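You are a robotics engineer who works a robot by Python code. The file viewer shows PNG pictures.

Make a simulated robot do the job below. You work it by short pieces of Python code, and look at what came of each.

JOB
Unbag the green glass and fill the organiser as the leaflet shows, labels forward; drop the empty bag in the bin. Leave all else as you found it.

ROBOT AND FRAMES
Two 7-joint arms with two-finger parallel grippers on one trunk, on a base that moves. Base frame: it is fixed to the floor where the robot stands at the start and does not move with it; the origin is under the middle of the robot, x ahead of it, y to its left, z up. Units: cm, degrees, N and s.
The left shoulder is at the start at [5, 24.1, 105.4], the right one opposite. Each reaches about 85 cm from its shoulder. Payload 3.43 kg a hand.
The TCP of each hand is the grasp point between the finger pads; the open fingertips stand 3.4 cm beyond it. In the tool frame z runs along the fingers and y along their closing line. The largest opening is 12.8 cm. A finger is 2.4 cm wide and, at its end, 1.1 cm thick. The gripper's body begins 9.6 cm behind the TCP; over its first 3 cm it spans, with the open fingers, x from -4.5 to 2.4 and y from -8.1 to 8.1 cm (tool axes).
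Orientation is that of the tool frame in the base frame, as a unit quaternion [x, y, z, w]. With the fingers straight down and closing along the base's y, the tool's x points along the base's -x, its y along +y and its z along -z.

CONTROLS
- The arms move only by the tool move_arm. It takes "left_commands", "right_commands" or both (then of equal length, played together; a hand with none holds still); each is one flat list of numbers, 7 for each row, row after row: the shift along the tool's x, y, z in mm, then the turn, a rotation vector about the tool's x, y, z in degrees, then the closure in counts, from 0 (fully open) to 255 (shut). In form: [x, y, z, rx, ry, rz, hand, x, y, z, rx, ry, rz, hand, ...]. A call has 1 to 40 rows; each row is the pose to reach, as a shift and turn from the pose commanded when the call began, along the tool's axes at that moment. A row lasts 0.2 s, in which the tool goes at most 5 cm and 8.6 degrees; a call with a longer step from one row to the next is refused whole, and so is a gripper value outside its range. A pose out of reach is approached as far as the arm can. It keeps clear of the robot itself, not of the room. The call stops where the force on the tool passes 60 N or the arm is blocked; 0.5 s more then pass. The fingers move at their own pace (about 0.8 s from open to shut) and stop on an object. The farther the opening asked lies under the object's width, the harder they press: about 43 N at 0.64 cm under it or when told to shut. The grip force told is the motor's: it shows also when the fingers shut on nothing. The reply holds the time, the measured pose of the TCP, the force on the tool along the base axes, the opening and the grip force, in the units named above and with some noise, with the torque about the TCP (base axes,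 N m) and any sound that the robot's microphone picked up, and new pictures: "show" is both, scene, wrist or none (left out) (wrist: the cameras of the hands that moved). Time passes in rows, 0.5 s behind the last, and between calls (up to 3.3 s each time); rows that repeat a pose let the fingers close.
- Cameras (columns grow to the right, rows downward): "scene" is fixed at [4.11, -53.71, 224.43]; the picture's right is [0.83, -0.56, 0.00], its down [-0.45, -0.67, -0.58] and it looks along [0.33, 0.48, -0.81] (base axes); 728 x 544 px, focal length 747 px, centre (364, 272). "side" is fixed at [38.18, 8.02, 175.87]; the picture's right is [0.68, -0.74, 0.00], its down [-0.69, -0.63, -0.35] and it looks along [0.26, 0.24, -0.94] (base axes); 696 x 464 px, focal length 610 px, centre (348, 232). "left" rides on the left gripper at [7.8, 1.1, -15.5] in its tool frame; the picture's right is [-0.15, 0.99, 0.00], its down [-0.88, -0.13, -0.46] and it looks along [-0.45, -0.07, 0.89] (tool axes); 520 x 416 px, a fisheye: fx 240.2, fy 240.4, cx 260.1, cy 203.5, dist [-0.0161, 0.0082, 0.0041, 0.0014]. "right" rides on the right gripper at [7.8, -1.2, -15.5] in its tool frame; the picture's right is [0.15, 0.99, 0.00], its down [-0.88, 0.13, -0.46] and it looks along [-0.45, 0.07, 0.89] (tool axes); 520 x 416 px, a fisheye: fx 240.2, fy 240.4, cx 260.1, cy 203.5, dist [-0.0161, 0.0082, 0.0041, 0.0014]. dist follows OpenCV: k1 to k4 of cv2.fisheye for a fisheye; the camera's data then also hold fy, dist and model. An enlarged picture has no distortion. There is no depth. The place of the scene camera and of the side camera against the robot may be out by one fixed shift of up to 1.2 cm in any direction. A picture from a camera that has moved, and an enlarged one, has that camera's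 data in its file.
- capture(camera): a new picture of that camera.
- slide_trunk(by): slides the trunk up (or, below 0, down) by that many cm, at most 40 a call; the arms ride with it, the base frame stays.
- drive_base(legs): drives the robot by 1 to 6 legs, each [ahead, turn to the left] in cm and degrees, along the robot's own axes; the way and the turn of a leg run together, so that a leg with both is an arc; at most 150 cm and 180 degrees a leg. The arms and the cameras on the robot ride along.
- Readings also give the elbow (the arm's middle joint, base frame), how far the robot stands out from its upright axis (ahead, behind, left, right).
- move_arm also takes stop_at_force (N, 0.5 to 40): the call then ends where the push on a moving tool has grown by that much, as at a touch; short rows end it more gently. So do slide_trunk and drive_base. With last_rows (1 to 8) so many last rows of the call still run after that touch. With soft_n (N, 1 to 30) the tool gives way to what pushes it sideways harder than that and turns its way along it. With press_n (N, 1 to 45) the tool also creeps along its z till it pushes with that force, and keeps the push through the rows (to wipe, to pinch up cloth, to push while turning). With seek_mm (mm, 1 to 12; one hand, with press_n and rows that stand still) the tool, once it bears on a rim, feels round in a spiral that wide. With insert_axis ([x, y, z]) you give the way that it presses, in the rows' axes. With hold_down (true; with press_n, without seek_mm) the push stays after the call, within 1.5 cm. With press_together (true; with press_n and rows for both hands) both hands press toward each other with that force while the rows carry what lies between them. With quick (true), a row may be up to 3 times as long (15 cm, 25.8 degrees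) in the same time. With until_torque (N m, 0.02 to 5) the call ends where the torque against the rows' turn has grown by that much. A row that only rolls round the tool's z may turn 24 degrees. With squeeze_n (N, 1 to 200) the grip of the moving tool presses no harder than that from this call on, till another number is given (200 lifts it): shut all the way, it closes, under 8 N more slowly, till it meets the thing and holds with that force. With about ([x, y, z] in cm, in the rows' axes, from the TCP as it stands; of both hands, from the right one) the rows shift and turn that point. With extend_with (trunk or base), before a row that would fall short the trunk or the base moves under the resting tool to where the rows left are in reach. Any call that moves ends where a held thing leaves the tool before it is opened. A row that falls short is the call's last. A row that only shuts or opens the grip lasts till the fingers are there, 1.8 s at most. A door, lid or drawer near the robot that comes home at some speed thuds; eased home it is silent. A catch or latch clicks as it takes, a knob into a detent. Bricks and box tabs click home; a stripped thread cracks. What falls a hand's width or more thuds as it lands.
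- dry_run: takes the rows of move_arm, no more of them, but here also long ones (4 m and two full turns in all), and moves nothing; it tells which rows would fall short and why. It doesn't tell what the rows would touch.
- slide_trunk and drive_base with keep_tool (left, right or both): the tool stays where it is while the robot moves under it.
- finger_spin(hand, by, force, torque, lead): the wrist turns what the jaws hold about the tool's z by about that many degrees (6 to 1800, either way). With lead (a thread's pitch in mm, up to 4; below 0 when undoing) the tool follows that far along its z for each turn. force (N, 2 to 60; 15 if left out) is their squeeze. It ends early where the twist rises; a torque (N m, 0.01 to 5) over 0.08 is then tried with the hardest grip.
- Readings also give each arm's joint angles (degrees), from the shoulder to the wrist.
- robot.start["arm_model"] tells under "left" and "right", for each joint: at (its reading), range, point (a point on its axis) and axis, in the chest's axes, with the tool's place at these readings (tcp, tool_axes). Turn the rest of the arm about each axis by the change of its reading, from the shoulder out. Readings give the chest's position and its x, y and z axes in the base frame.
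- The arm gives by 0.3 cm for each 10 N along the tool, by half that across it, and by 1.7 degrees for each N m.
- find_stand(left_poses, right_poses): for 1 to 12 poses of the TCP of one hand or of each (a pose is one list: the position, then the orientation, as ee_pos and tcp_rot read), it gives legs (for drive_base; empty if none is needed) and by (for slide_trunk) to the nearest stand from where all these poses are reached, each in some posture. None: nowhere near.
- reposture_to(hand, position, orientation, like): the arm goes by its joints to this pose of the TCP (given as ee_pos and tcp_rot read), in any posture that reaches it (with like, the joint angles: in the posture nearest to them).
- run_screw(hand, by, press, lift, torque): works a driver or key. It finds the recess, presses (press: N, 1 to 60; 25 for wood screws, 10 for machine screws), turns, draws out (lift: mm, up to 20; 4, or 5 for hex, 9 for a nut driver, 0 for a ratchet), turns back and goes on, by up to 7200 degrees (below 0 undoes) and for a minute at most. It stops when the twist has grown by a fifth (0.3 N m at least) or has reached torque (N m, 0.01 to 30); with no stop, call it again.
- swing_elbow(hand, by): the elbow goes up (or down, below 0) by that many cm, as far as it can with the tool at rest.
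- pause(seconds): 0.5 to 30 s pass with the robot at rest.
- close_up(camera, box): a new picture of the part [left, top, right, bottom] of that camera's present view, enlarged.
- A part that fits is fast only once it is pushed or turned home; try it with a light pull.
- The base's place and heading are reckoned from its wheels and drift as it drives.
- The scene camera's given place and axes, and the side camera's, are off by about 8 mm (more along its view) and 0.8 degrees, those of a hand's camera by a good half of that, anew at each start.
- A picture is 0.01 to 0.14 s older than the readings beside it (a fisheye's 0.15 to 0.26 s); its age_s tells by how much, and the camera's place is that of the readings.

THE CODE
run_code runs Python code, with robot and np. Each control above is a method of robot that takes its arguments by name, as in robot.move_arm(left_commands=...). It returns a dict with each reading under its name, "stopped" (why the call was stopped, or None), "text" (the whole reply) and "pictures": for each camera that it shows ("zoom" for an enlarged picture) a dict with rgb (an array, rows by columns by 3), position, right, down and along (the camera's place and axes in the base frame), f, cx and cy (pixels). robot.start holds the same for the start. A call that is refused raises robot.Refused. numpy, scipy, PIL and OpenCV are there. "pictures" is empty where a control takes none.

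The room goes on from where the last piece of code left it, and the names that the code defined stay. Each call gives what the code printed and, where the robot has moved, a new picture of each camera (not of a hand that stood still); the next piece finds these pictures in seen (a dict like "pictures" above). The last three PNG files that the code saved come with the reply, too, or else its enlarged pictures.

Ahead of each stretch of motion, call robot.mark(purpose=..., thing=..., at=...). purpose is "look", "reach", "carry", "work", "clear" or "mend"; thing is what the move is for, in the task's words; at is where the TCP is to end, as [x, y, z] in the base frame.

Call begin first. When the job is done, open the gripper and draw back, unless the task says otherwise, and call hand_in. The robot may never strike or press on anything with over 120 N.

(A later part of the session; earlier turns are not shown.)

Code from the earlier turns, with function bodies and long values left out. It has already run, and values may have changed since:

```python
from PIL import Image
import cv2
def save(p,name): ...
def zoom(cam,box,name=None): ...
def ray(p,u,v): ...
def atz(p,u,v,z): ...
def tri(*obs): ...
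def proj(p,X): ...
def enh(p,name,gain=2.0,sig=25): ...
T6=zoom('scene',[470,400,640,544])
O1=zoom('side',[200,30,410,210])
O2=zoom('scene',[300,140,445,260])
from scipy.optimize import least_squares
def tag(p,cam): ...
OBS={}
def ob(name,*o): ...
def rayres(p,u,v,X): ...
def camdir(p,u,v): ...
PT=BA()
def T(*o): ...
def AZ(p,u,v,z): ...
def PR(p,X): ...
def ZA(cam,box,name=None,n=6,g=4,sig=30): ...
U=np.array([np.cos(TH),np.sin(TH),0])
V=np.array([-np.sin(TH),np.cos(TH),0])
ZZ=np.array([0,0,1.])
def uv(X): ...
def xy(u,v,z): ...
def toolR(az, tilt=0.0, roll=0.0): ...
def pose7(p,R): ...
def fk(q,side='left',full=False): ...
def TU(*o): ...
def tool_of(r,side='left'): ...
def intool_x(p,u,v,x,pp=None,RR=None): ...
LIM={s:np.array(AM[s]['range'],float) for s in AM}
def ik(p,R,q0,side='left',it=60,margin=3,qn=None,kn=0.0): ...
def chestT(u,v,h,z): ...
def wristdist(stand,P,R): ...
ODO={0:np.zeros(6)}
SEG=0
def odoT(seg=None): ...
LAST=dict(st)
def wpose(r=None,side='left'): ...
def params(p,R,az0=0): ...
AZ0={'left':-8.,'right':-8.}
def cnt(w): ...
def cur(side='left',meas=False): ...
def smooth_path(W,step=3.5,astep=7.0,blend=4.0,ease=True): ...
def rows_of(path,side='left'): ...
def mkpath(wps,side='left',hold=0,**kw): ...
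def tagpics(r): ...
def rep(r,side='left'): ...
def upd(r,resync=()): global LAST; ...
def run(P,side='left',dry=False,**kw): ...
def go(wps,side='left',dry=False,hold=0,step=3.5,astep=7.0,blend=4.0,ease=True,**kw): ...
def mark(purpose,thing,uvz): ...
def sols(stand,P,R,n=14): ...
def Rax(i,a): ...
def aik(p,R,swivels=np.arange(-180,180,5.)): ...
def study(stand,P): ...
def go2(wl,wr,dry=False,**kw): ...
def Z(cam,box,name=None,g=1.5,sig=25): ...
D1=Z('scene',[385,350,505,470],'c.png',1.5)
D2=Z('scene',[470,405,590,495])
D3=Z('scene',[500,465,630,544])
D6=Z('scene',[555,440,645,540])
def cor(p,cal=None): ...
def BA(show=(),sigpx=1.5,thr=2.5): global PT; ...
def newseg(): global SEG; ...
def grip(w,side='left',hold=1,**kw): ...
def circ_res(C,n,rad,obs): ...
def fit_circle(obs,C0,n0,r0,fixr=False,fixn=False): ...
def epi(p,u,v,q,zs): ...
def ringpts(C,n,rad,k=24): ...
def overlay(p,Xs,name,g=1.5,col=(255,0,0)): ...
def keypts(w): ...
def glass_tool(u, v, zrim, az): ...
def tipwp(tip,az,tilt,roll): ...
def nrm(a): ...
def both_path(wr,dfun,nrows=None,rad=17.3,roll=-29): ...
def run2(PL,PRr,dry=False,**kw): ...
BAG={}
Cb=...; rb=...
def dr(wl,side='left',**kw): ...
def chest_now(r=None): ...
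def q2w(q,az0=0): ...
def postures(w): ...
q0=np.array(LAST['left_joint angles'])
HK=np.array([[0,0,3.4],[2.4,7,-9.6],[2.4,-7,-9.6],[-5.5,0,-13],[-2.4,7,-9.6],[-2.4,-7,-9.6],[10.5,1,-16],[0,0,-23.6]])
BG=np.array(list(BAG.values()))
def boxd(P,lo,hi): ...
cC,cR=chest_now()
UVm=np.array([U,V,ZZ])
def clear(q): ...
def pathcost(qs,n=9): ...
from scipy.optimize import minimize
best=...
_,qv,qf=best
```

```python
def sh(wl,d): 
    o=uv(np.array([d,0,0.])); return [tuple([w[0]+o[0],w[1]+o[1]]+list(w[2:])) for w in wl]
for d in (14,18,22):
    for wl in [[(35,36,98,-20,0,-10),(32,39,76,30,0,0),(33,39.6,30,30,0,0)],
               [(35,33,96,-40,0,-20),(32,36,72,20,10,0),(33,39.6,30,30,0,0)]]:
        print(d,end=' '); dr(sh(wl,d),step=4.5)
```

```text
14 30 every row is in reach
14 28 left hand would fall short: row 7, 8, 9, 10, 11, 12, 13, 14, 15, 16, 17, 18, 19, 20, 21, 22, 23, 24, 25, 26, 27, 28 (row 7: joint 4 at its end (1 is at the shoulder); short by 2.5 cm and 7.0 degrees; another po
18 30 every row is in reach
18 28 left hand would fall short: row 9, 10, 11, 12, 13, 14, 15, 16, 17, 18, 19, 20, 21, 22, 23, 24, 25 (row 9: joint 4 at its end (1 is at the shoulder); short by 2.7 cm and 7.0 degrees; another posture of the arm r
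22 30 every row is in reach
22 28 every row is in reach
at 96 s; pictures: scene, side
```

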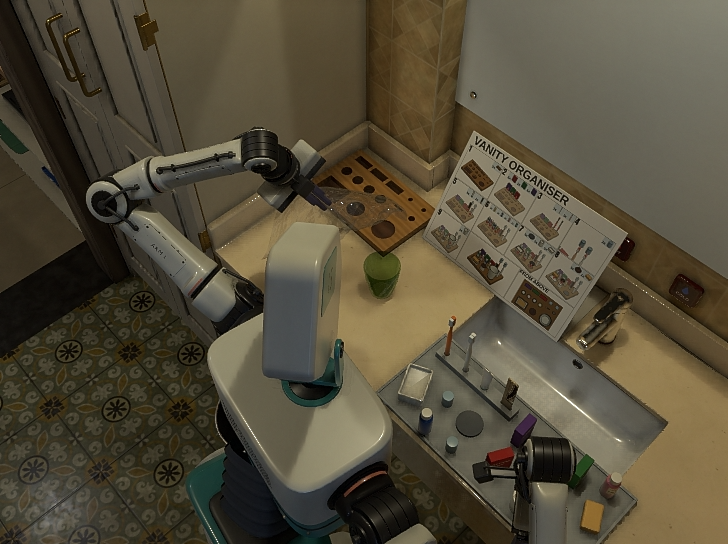

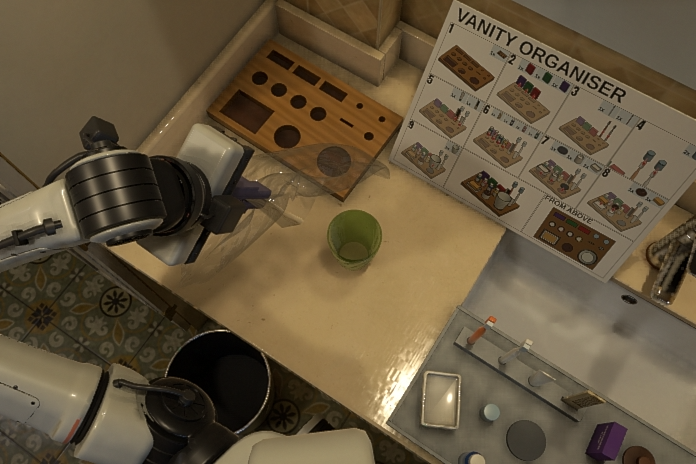

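```python
wl=[(33.5,37,99,0,0,-5),(32,39,76,30,0,0),(33,39.6,49,30,0,0)]
if dr(sh(wl,16),step=4.2):
    mark('carry','bag',(33,39.6,28))
    r=robot.drive_base(legs=[[-16,0]]); newseg(); upd(r,('left','right')); rep(r)
    if dr(wl,step=4.2): r=go(wl,step=4.2)
    Bc=ZA('left',[110,40,410,290],'a.png',n=2,g=3,sig=20); Bc['seg']=SEG
```

```text
28 every row is in reach
t 101.6 stop None pose [ 39.64  29.22 112.14 -90.17  -0.14 -29.09] F [-0.3, -0.5, 0.6] M [-0.02, 0.02, 0.04] w 0.18 gf 27.0
   q [37.6, 127.6, 11.7, 124.6, 129.0, -87.1, -49.2] elbow [  7.58  47.61 121.32] chest [6.01, -0.24, 105.09]
28 every row is in reach
t 108.4 stop None pose [33.17 39.6  48.92 30.17 -0.07 -0.14] F [-0.5, 0.2, -0.5] M [0.02, 0.0, -0.05] w 0.18 gf 26.4
   q [13.3, 78.1, -74.1, 101.9, 52.5, -37.7, 78.6] elbow [20.91 51.48 97.02] chest [5.97, -0.25, 105.04]
    ["left joints allow a turn about the tool's z of: [260.0, -100.0]"]
at 109 s; pictures: scene, right, left, side, a.png
```

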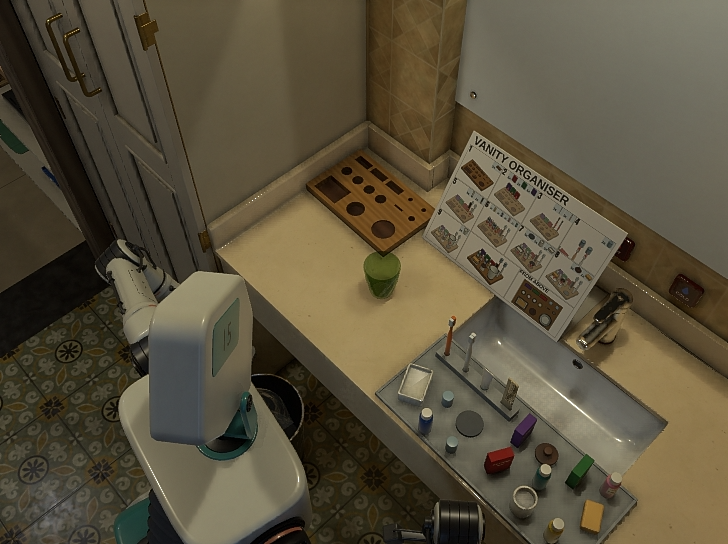

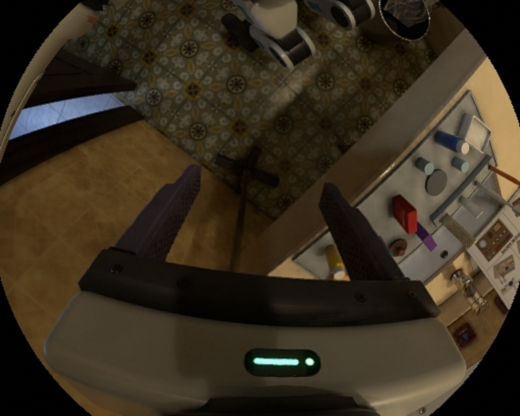

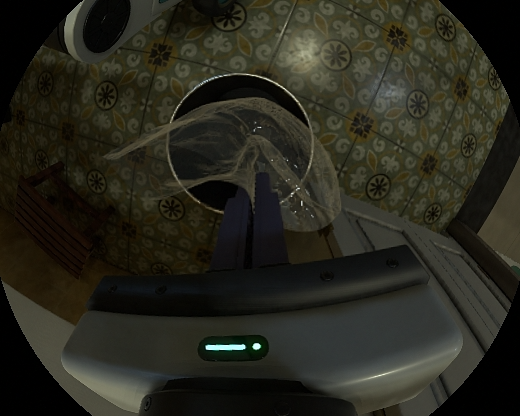

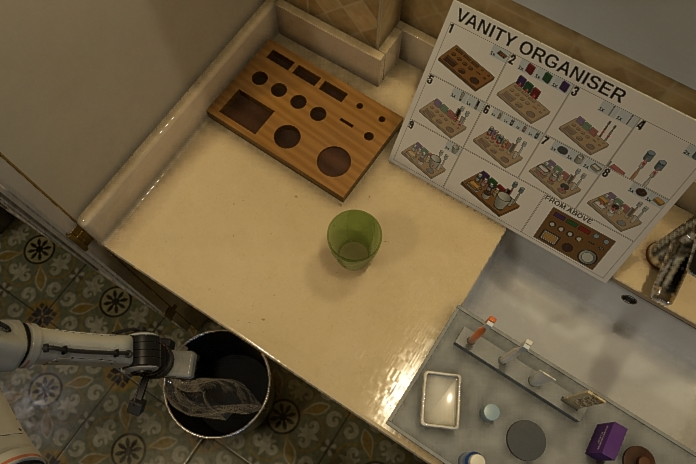

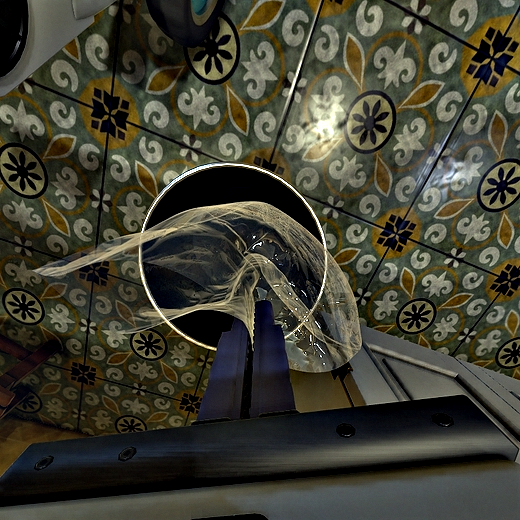

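```python
Ba=ZA('side',[140,320,290,450],'b.png',n=3,g=3,sig=20); Bb=ZA('right',[370,0,440,60],'c.png',n=3,g=3,sig=20); Bb['seg']=SEG
pLl,RLl=wpose()
overlay(Bc,list(ringpts(Cb,ZZ,rb))+[pLl+RLl@b for b in BAG.values()],'a.png',3)
for b in BAG: print(b,uv(pLl+RLl@BAG[b]),PR(Ba,pLl+RLl@BAG[b]).round())
for p in [(32,272),(100,335),(355,360),(300,372),(265,202)]:
    print(p); epi(Bc,*p,Ba,[30,36,42])
```

```text
front [37.58 21.14 41.1 ] [530. 321.]
back [37.64 51.87 32.35] [173.  55.]
cusp [32.75 36.99 27.64] [317. 258.]
tr [36.59 36.44 33.78] [342. 202.]
(32, 272)
  z 30 [43.92 14.05 30.  ] [698. 315.]
  z 36 [40.74 17.93 36.  ] [612. 314.]
  z 42 [37.56 21.82 42.  ] [519. 313.]
(100, 335)
  z 30 [49.57 22.88 30.  ] [639. 163.]
  z 36 [45.41 25.23 36.  ] [563. 182.]
  z 42 [41.25 27.59 42.  ] [480. 204.]
(355, 360)
  z 30 [40.24 56.72 30.  ] [152. -10.]
  z 36 [37.69 53.23 36.  ] [142.  32.]
  z 42 [35.15 49.73 42.  ] [131.  79.]
(300, 372)
  z 30 [44.94 50.41 30.  ] [269. -14.]
  z 36 [41.58 48.01 36.  ] [244.  28.]
  z 42 [38.22 45.6  42.  ] [215.  75.]
(265, 202)
  z 30 [26.32 37.36 30.  ] [241. 336.]
  z 36 [26.18 37.21 36.  ] [218. 332.]
  z 42 [26.04 37.06 42.  ] [193. 328.]
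at 109 s; pictures: b.png, c.png, a.png
```

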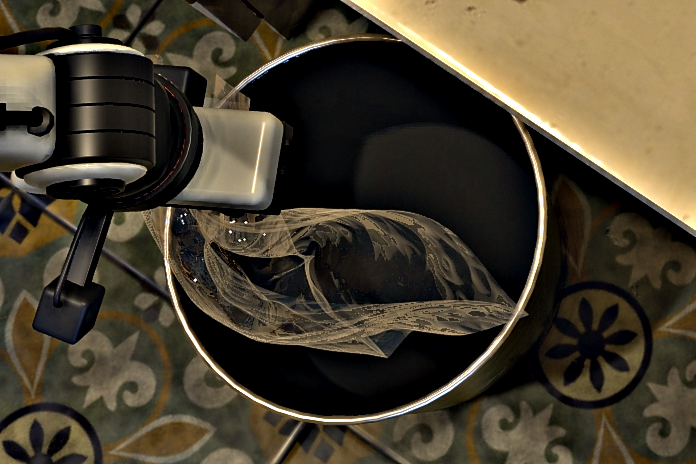

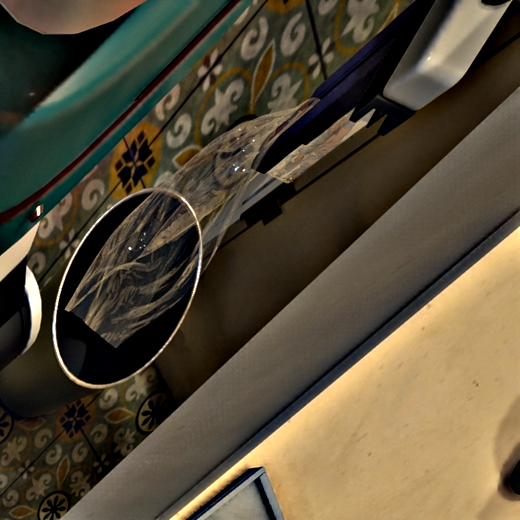

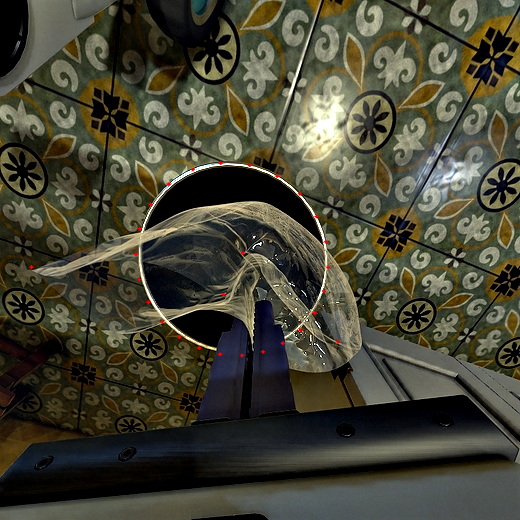

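```python
wl=[(32,34.5,46,30,0,0),(32,34.5,39.5,30,0,0),(33,40.5,34,30,0,0),(33,40,27.3,30,3,0)]
if dr(wl,step=2):
    r=go(wl,step=2,blend=2.5)
    Bc=ZA('left',[80,20,440,330],'a.png',n=2,g=3,sig=20); Ba=ZA('side',[140,320,290,450],'b.png',n=2,g=3,sig=20); Bb=ZA('right',[370,0,440,60],'c.png',n=2,g=3,sig=20)
```

```text
16 every row is in reach
t 112.2 stop None pose [33.01 39.91 27.45 29.81  3.01  0.07] F [-0.5, 0.1, 0.1] M [0.02, -0.03, -0.04] w 0.18 gf 26.7
   q [12.8, 35.6, -79.9, 33.9, 82.9, -16.0, 36.3] elbow [22.79 37.37 79.38] chest [5.97, -0.25, 105.06]
    ["left joints allow a turn about the tool's z of: [210.0, -140.0]"]
at 112 s; pictures: scene, left, side, a.png, b.png, c.png
```

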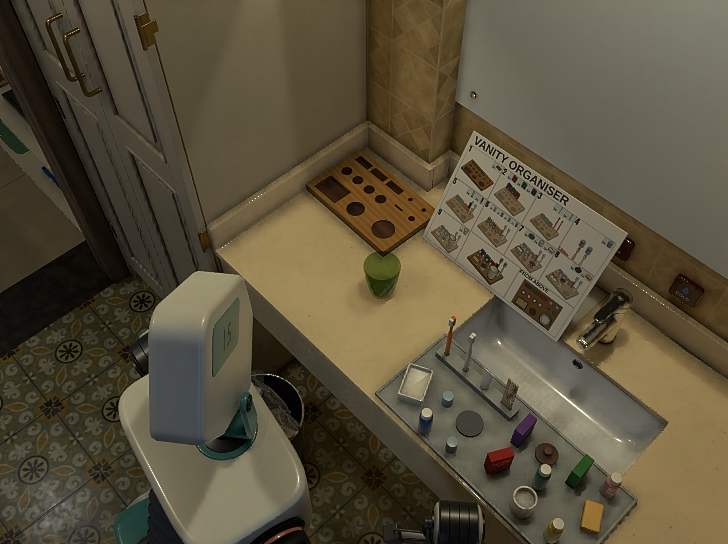

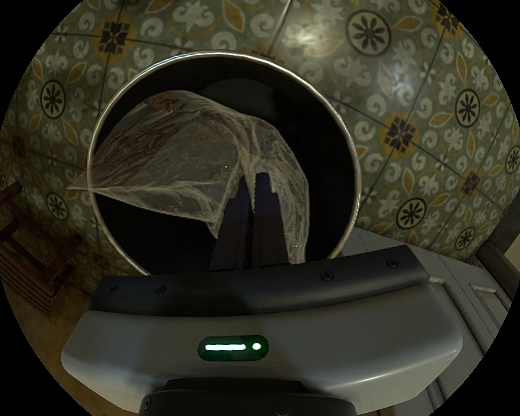

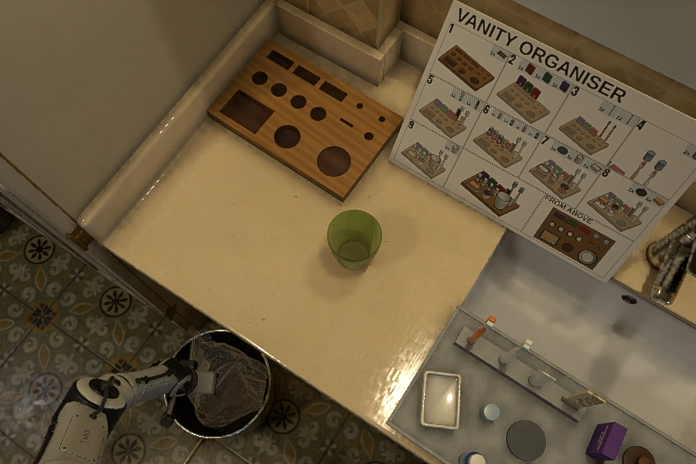

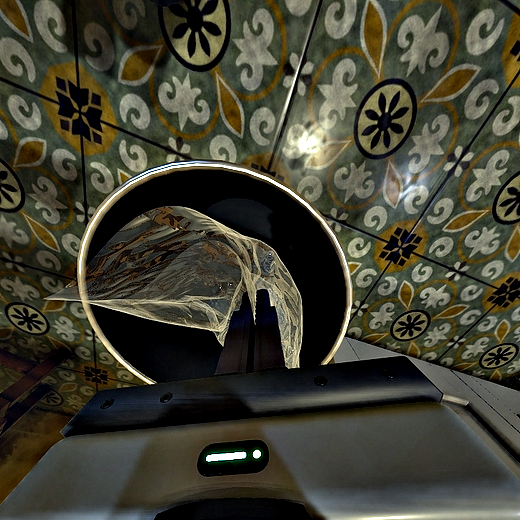

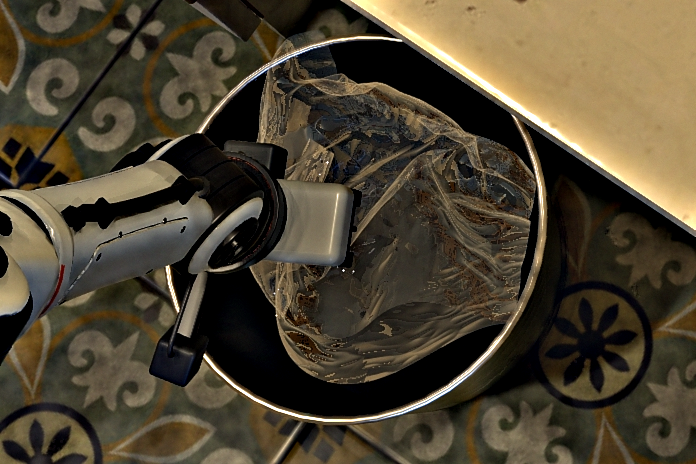

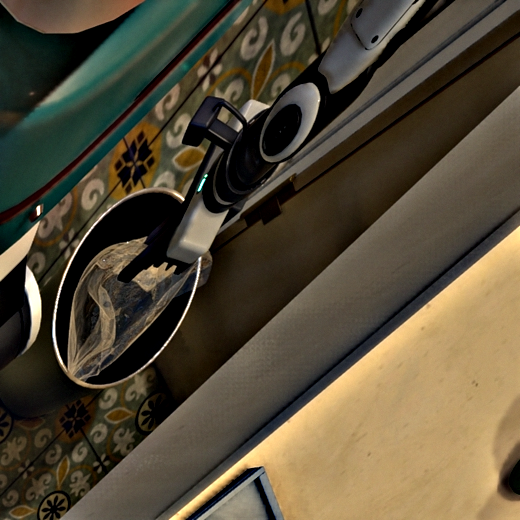

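```python
mark('carry','bag',(33,40,19.4))
r=robot.slide_trunk(by=-8); upd(r,('left','right')); rep(r)
Bc=ZA('left',[20,0,500,330],'a.png',n=2,g=3,sig=20); Ba=ZA('side',[140,320,290,450],'b.png',n=2,g=3,sig=20)
```

```text
t 113.8 stop None pose [33.14 39.89 19.4  29.81  3.01  0.07] F [-0.2, -0.4, 0.3] M [0.03, 0.01, -0.03] w 0.18 gf 27.1
   q [13.2, 35.5, -80.8, 33.6, 84.3, -15.8, 35.6] elbow [22.62 37.56 71.43] chest [5.98, -0.25, 96.97]
at 114 s; pictures: scene, right, left, side, a.png, b.png
```

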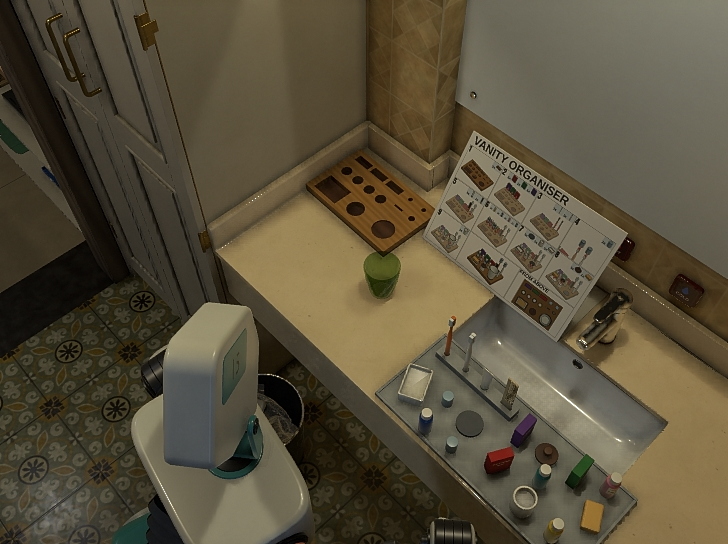

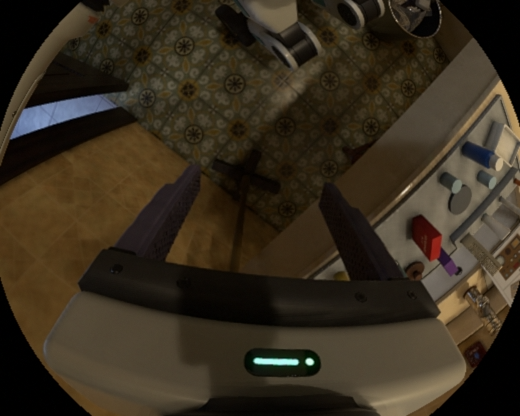

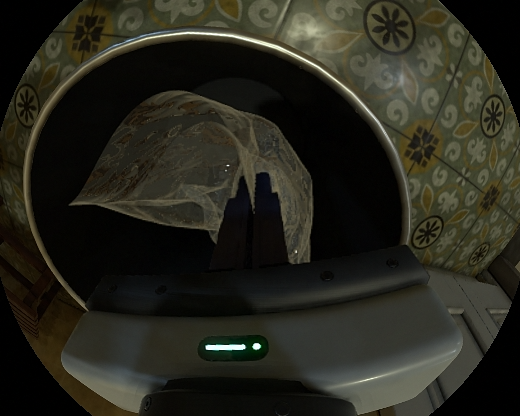

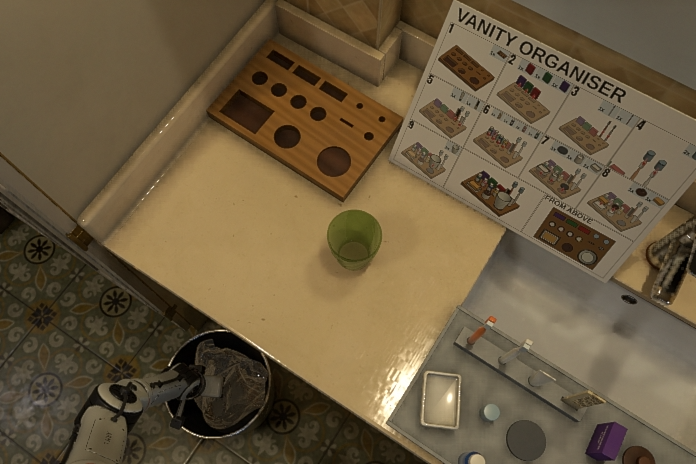

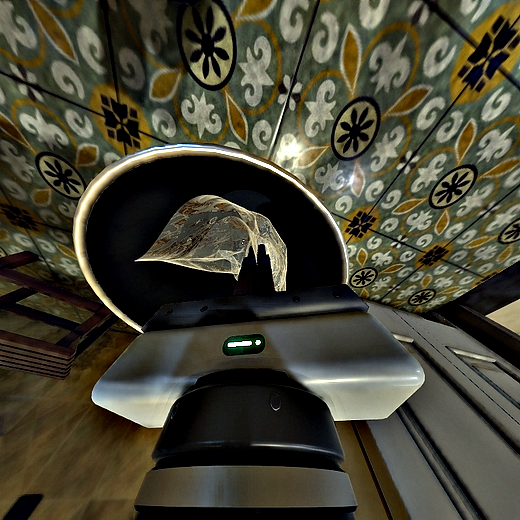

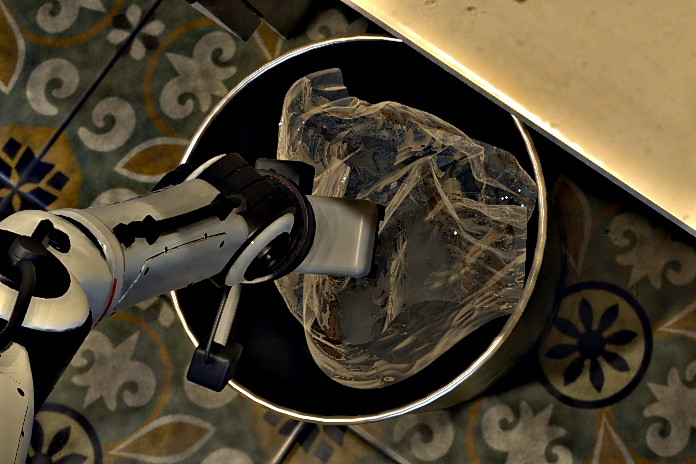

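```python
mark('clear','bag',(33,40,41.5))
r=grip(5.0,hold=2)
r=robot.slide_trunk(by=22); upd(r,('left','right')); rep(r); print(r['trunk travel left (down, up)'])
Ba=ZA('side',[140,320,290,450],'b.png',n=2,g=3,sig=20)
```

```text
t 119.2 stop None pose [33.18 39.94 19.39 29.81  3.01  0.07] F [-0.8, 0.4, 0.4] M [-0.05, 0.02, -0.05] w 5.06 gf 0.1
   q [13.2, 35.4, -80.6, 33.3, 84.7, -15.9, 34.9] elbow [22.62 37.56 71.43] chest [5.98, -0.24, 96.97]
    ["left joints allow a turn about the tool's z of: [210.0, -140.0]"]
t 122.5 stop None pose [33.03 39.99 41.31 29.81  3.01  0.07] F [1.0, 0.1, 1.0] M [-0.01, 0.01, 0.01] w 5.06 gf 0.1
   q [13.3, 35.8, -81.3, 34.1, 83.7, -15.7, 36.7] elbow [22.84 37.83 93.55] chest [6.02, -0.2, 118.92]
[-36.1, 4.0]
at 122 s; pictures: scene, right, left, side, b.png
```

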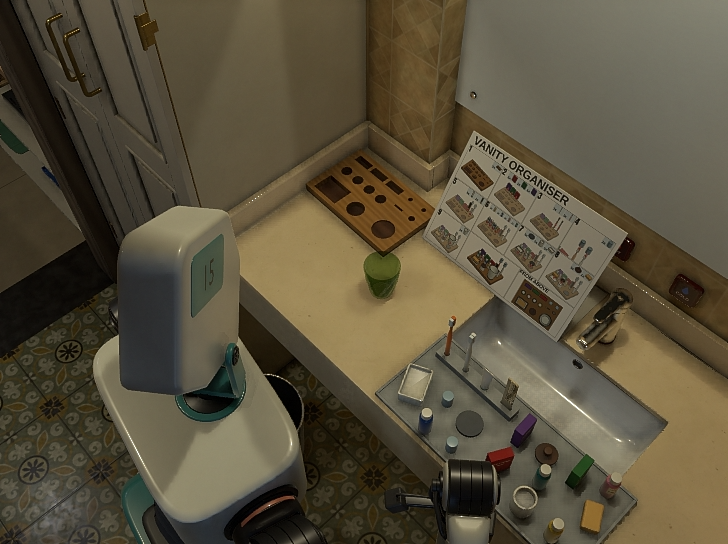

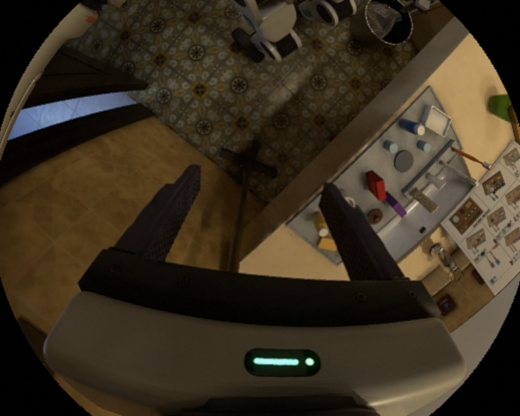

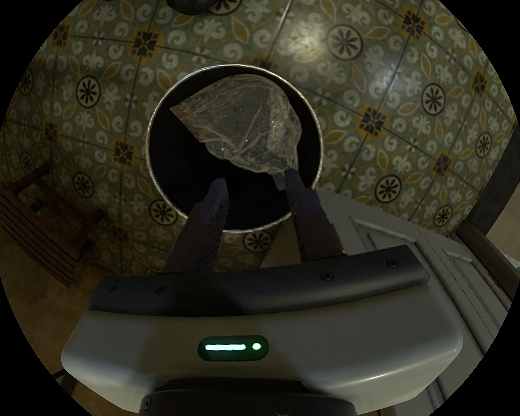

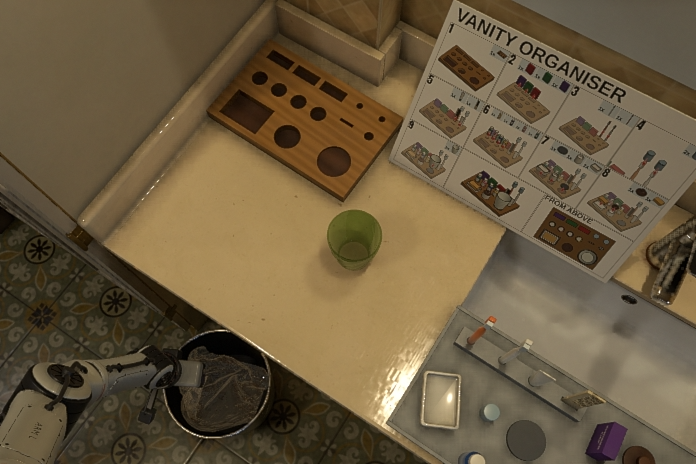

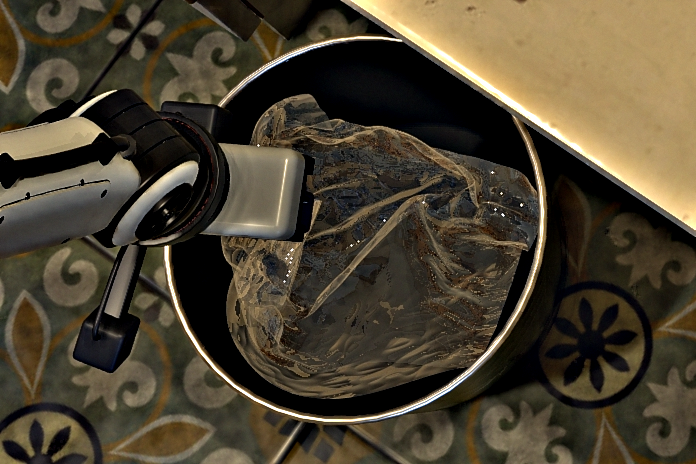

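```python
wl=[(34,36,60,25,0,0),(35.5,30,86,25,0,0),(43,14,102,38,10,0),(50,3,105,43,15,0,cnt(4.5))]
ok=dr(wl,step=4.3)
if ok:
    mark('reach','purple box',(62.5,-27.9,86))
    r=go(wl,step=4.3)
```

```text
22 every row is in reach
t 127.5 stop None pose [ 5.0170e+01  2.8800e+00  1.0511e+02  4.3260e+01  1.5210e+01 -9.0000e-02] F [-0.4, -0.3, -0.1] M [-0.03, 0.01, -0.01] w 4.96 gf 0.0
   q [106.2, 23.2, -92.2, 104.4, 94.2, -100.6, 131.2] elbow [ 43.57  28.62 127.04] chest [6.0, -0.22, 119.07]
    ["left joints allow a turn about the tool's z of: [300.0, -40.0]"]
at 128 s; pictures: scene, left, side
```

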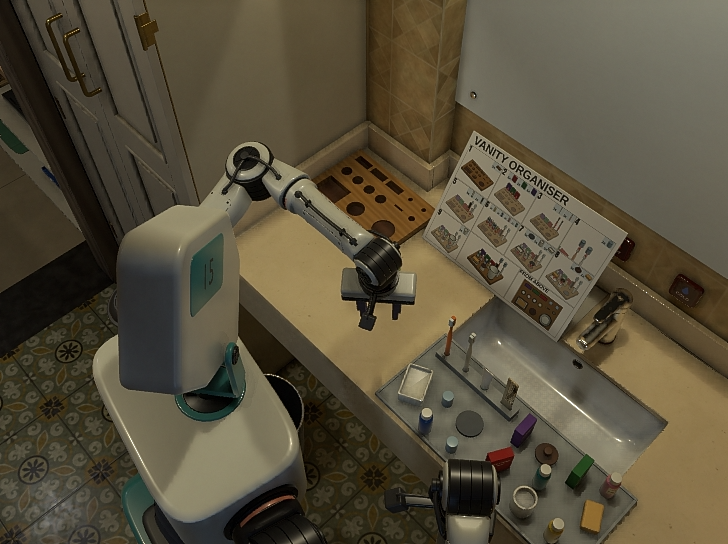

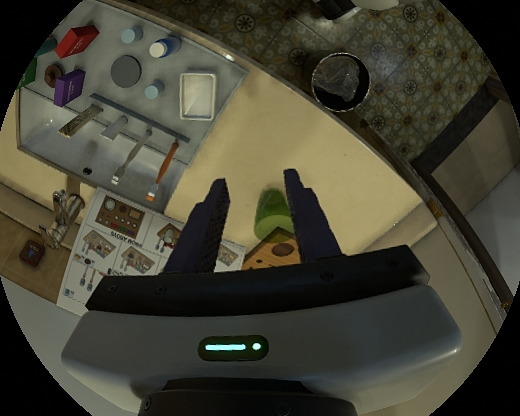

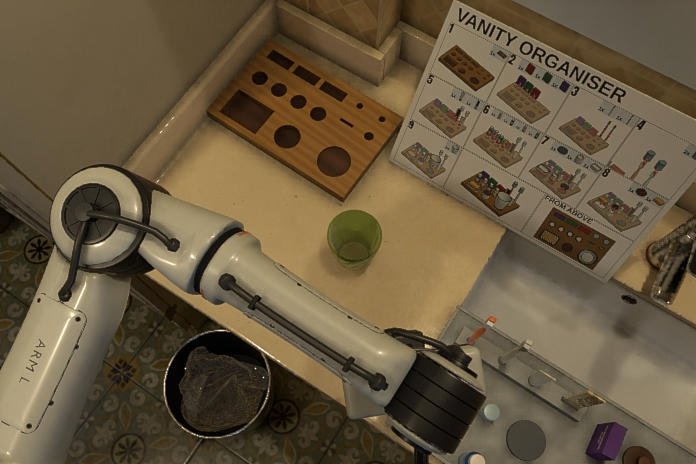

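```python
E1=Z('left',[105,15,235,145],'a.png',1.5); E2=Z('left',[20,15,130,140],'b.png',1.5); E3=Z('left',[50,90,200,215])
r=robot.drive_base(legs=[[16.8,0],[0,-39]]); newseg(); upd(r,('left','right')); AZ0['left']-=39; AZ0['right']-=39; rep(r); print(r['robot x, y, heading'])
```

```text
t 134.6 stop stopped in leg 2: the robot was blocked (the scanner: something stands in the base's way); the commanded pose is now the measured one pose [ 6.323e+01 -2.187e+01  1.052e+02  1.397e+01  1.513e+01 -1.000e-01] F [-0.3, 0.6, 0.1] M [0.02, -0.03, -0.01] w 4.54 gf 0.0
   q [106.2, 23.2, -92.2, 104.5, 94.2, -100.6, 131.3] elbow [ 70.19   3.64 127.07] chest [23.04, -0.26, 119.11]
    ['stops so far: 1', "stopped in leg 2: the robot was blocked (the scanner: something stands in the base's way); the commanded pose is now the measured one"]
[22.88, -0.34, -29.2]
at 135 s; pictures: scene, right, left, side, a.png, b.png
```

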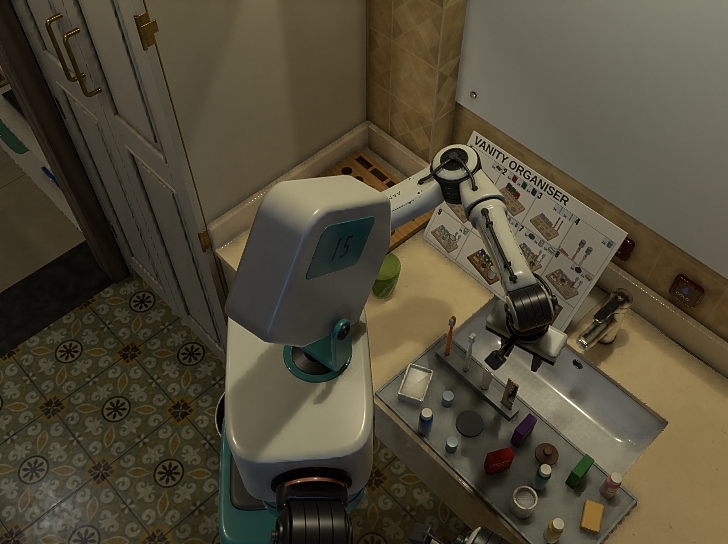

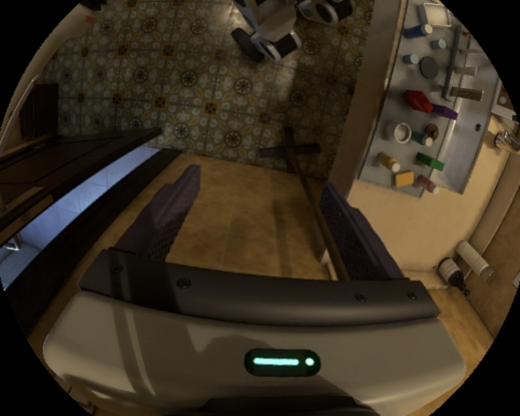

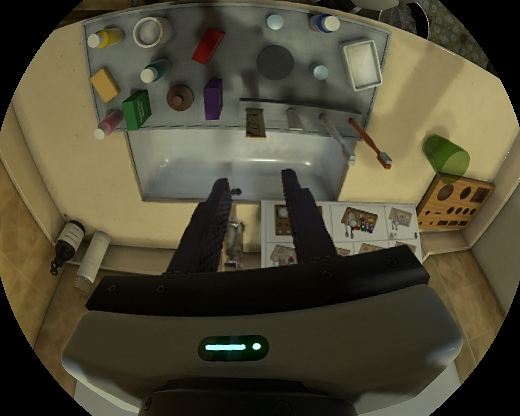

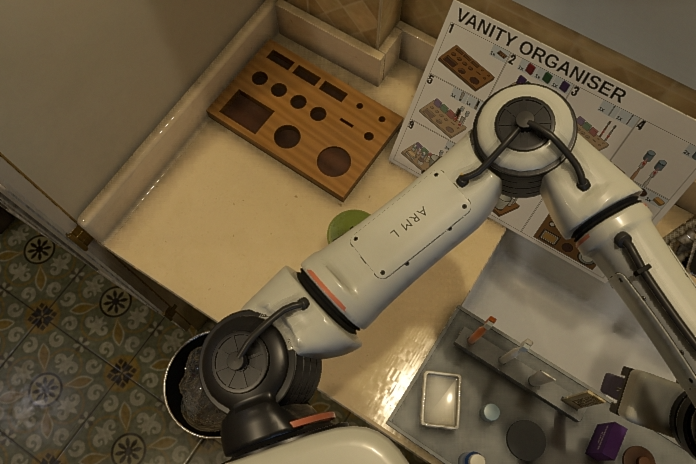

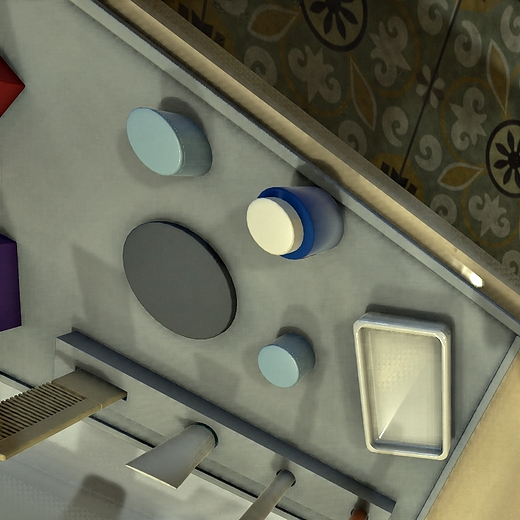

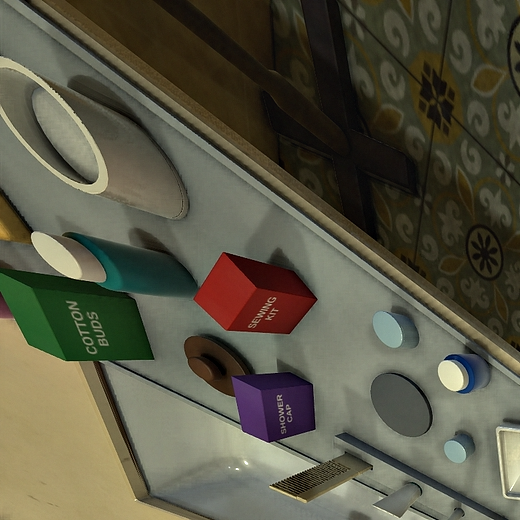

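```python
F1=Z('left',[80,10,200,145],'a.png',1.5); F2=Z('left',[175,5,305,140],'b.png',1.5); F3=Z('left',[275,5,405,175],'c.png',1.5); F4=Z('left',[405,120,505,240])
F5=Z('right',[365,85,465,205])
```

```text
at 135 s; pictures: a.png, b.png, c.png
```

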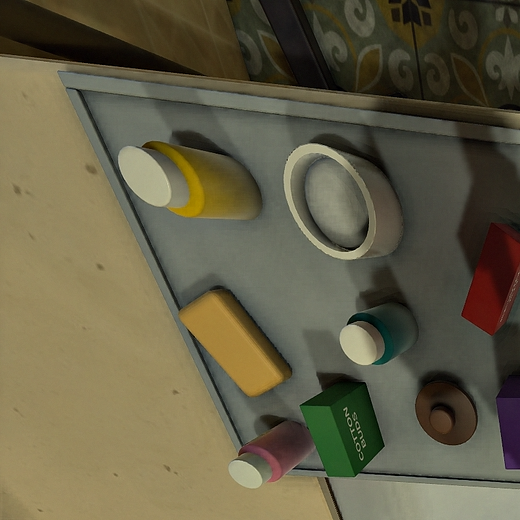

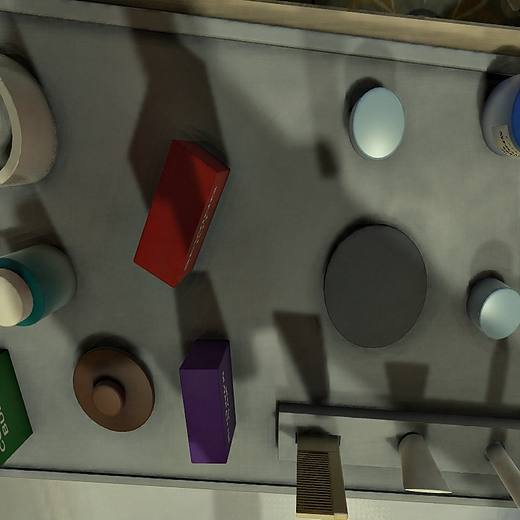

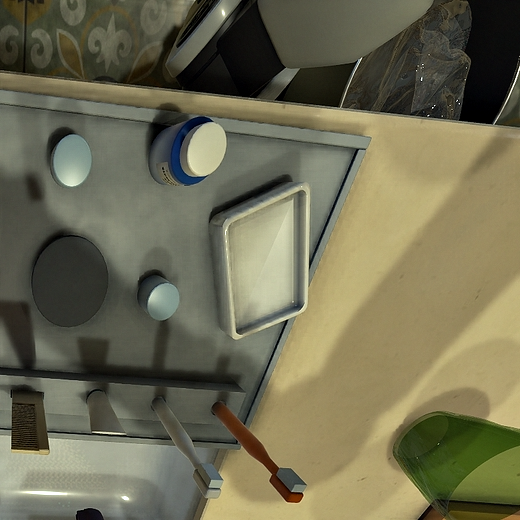

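```python
from scipy.ndimage import map_coordinates, gaussian_filter
def projN(q,X):
    W=X-q['position']; c=np.stack([W@q['right'],W@q['down'],W@q['along']],-1); return c[...,:2]/c[...,2:]*q['f']+[q['cx'],q['cy']]-0.5
def prep(p):
    if 'sm' not in p: p['sm']=gaussian_filter(np.sqrt(p['rgb'].astype(np.float32)+4),(0.8,0.8,0))
    return p['sm']
def edges(p,X,X2,rng_):
    q=cor(p); a=projN(q,X); tg=projN(q,X2)-a; tg/=np.linalg.norm(tg,axis=1)[:,None]+1e-9; nr=np.stack([-tg[:,1],tg[:,0]],1)
    s=np.arange(-rng_-1,rng_+1.01,0.5); im=prep(p); prof=0
    for o in(-1.5,0,1.5):
        pts=a[:,None]+s[None,:,None]*nr[:,None]+o*tg[:,None]
        prof=prof+np.stack([map_coordinates(im[...,k],[pts[...,1],pts[...,0]],order=1,mode='nearest') for k in range(3)],-1)/3
    g=np.linalg.norm(prof[:,2:]-prof[:,:-2],axis=-1); ss=s[1:-1]; gw=g*np.exp(-(ss/(1.5*rng_))**2)
    i=np.clip(gw.argmax(1),1,len(ss)-2); k=np.arange(len(i)); y0,y1,y2=g[k,i-1],g[k,i],g[k,i+1]
    off=ss[i]+0.5*np.clip(0.5*(y0-y2)/(y0-2*y1+y2-1e-9),-1,1)
    H,W_=im.shape[:2]; okk=(a[:,0]>3)&(a[:,0]<W_-4)&(a[:,1]>3)&(a[:,1]<H-4)&(y1>0.12)
    return a+off[:,None]*nr,nr,okk*np.minimum(1,y1/0.4)
def efit(model,x0,pics,free,rngs=(10,5,2.5),prior=None,name=None):
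    # model(x,p)->(X,X2); returns fitted x, rms px, inlier share
    x=np.array(x0,float); free=list(free); qs=[cor(p) for p in pics]
    for rg in rngs:
        E=[edges(p,*model(x,p),rg) for p in pics]
        def f(y):
            z=x.copy(); z[free]=y
            r=[w*((projN(q,model(z,p)[0])-m)*nr).sum(1) for p,q,(m,nr,w) in zip(pics,qs,E)]
            return np.concatenate(r+[(y-np.array(x0,float)[free])*(0.02 if prior is None else np.array(prior))])
        s=least_squares(f,x[free],loss='cauchy',f_scale=max(0.6,rg/5)); x[free]=s.x
    r=s.fun[:-len(free)]; w=np.concatenate([e[2] for e in E]); inl=(np.abs(r)<1.0)&(w>0.2)
    if name: draw(pics[0],model(x,pics[0])[0],name)
    return x,round(float(np.sqrt((r[inl]**2).mean())),2) if inl.any() else 9,round(float(inl.mean()),2)
def draw(p,X,name,g=1.5,step=2):
    im=p['rgb'].astype(np.float32); bl=cv2.GaussianBlur(im,(0,0),25); out=np.clip((im-bl)*g+bl*1.25+10,0,255).astype(np.uint8).copy()
    for u,v in projN(cor(p),np.array(X))[::step]:
        if abs(u)<5000 and abs(v)<5000: cv2.circle(out,(int(round(u*8)),int(round(v*8))),7,(255,0,255),-1,cv2.LINE_AA,3)
    Image.fromarray(out).save(name)
def W3d(u,v,z): return np.outer(u,U)+np.outer(v,V)+np.outer(np.broadcast_to(z,np.shape(u)),ZZ)
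_t=np.linspace(0,2*np.pi,61)[:-1]
def m_circ(x,p=None):   # u,v,z,r
    return W3d(x[0]+x[3]*np.cos(_t),x[1]+x[3]*np.sin(_t),x[2]),W3d(x[0]+x[3]*np.cos(_t+.01),x[1]+x[3]*np.sin(_t+.01),x[2])
def m_rect(x,p=None,ins=0.85):   # u,v,z,az,L(along az),Wd
    s=np.linspace(-ins,ins,16); one=np.ones(16); a=np.concatenate([s,one,-s,-one])*x[4]/2; b=np.concatenate([-one,s,one,-s])*x[5]/2
    da=np.repeat([1,0,-1,0],16)*.01; db=np.repeat([0,1,0,-1],16)*.01; c,sn=np.cos(np.radians(x[3])),np.sin(np.radians(x[3]))
    F=lambda a,b:W3d(x[0]+a*c-b*sn,x[1]+a*sn+b*c,x[2]); return F(a,b),F(a+da,b+db)
zt_=PT['o_b1'][2]; ORG={}
for k,r_ in dict(b1=1.62,b2=1.62,b3=1.62,b4=1.62,t1=.7,t2=.7,tube=.95,jar=2.6,glass=3.3).items(): ORG[k]=np.array(list(uv(PT['o_'+k])[:2])+[zt_,r_])
for k,x in dict(p1=(89.35,51.25,90,5.15,2.15),p2=(89.35,45.3,90,5.15,2.15),p3=(89.35,39.35,90,5.15,2.15),dish=(77.0,49.65,90,8.1,5.75),comb=(85.3,33.65,90,2.9,.75)).items(): ORG[k]=np.array([x[0],x[1],zt_,x[2],x[3],x[4]])
def mod(k): return m_circ if len(ORG[k])==4 else m_rect
for k in ORG:
    x,e,i=efit(mod(k),ORG[k],[O1,O2],[0,1,3] if len(ORG[k])==4 else [0,1,3,4,5],rngs=(4,2.5,2)); ORG[k]=x; print(k,x.round(2),e,i)
```

```text
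b1 [83.95 52.   80.4   1.47] 0.2 1.0
b2 [83.95 47.61 80.4   1.47] 0.17 1.0
b3 [83.94 43.22 80.4   1.47] 0.18 1.0
b4 [83.94 38.83 80.4   1.48] 0.16 1.0
t1 [89.54 33.62 80.4   0.61] 0.18 1.0
t2 [89.53 28.82 80.4   0.61] 0.18 1.0
tube [85.33 28.84 80.4   0.85] 0.15 1.0
jar [77.04 40.65 80.4   2.38] 0.15 1.0
glass [77.72 31.06 80.4   2.98] 0.14 1.0
p1 [89.35 51.28 80.4  89.93  5.06  2.17] 0.21 1.0
p2 [89.35 45.3  80.4  89.9   5.06  2.17] 0.18 1.0
p3 [89.34 39.31 80.4  89.9   5.06  2.17] 0.16 1.0
dish [77.05 49.63 80.4  89.89  8.16  5.78] 0.15 1.0
comb [85.33 33.63 80.4  89.92  2.76  0.6 ] 0.14 1.0
at 135 s; pictures: none, as the robot has not moved
```

```python
ob('yel',(F1,145,177));ob('pink',(F1,246,474));ob('teal',(F1,358,344));ob('jar',(F1,332,202));ob('blue',(F3,205,150));ob('cap1',(F3,161,301));ob('tr_FL',(F3,372,137))
del ODO[2]
for p in (E1,E2,E3): p['seg']=SEG   # not used in the adjustment
BA(show=('yel',))
OBJ={}
for k,r_ in dict(yel=1.05,pink=1.05,teal=1.05,blue=1.05,cap1=1.15,jar=2.25).items(): OBJ[k]=np.array(list(uv(PT[k]))+[r_])
OBJ['cap2']=np.array([49.85,-19.55,82.2,1.15]); OBJ['coaster']=np.array([56.6,-18.55,79.0,2.85])
OBJ['purple']=np.array([62.2,-27.75,85.4,4,4.8,1.9]);OBJ['green']=np.array([63.9,-40.9,85.4,4,4.8,1.9]);OBJ['red']=np.array([53.8,-28.7,85.4,-27,4.8,1.9])
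def omod(k): return m_circ if len(OBJ[k])==4 else m_rect
def inview(p,x,m=25):
    a=projN(cor(p),xy(*x[:3])[None])[0]; H,W_=p['rgb'].shape[:2]; return m<a[0]<W_-m and m<a[1]<H-m and (xy(*x[:3])-cor(p)['position'])@cor(p)['along']>0
def autoobs(name,x,model,pics,rngs=(7,3,2),minin=0.6,clear_=False,quiet=False):
    if clear_: OBS[name]=[]
    out=[]
    for p in pics:
        if not inview(p,x): continue
        y,e,i=efit(model,x,[p],[0,1] if len(x)==4 else [0,1,3],rngs=rngs)
        out.append((p['cam'][:2],(y[:2]-x[:2]).round(2).tolist(),i))
        if i>=minin:
            a=projN(cor(p),xy(*y[:3])[None])[0]+0.5; OBS.setdefault(name,[]); OBS[name]=[o for o in OBS[name] if o[0] is not p]+[(p,a[0],a[1])]
    if not quiet: print(name,out)
for k in OBJ:
    ps=[p for p in (D1,D2,D3,D6,T6) if inview(p,OBJ[k],60)][:1]
    x,e,i=efit(omod(k),OBJ[k],ps,[0,1,3] if len(OBJ[k])==4 else [0,1,3,4,5],rngs=(14,6,3)); OBJ[k]=x; print(k,x.round(2),e,i)
draw(T6,np.vstack([omod(k)(OBJ[k])[0] for k in OBJ]),'a.png'); draw(F2,np.vstack([omod(k)(OBJ[k])[0] for k in OBJ]),'b.png')
```

```text
left [ 0.12 -0.25 -0.48  0.1  -0.1  -0.04] +- [0.18 0.18 0.22 0.2  0.18 0.19] rms 0.59
odo 3 [-0.35  0.45 -0.01  0.   -0.   -0.13] +- [0.29 0.28 0.09 0.06 0.06 0.23]
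yel [ 51.19 -44.92  86.34] [0.4 0.9 0.4 0.3]
yel [ 51.23 -44.9   86.34   1.03] 0.19 0.97
pink [ 66.23 -46.65  86.33   1.02] 0.18 1.0
teal [ 57.49 -36.64  86.33   1.03] 0.24 0.97
blue [ 48.8  -13.09  86.33   1.02] 0.22 1.0
cap1 [ 56.45 -12.11  82.15   1.16] 0.17 1.0
jar [ 51.3  -37.57  83.94   2.12] 0.5 0.43
cap2 [ 49.74 -19.84  82.2    1.15] 0.21 1.0
coaster [ 56.62 -18.63  79.     2.9 ] 0.23 0.92
purple [ 62.18 -27.82  85.4    4.13   4.87   1.97] 0.11 0.98
green [ 63.85 -40.86  85.4    3.59   4.87   1.97] 0.11 0.97
red [ 53.73 -28.76  85.4  -26.13   4.88   1.95] 0.08 0.98
at 135 s; pictures: a.png, b.png
```

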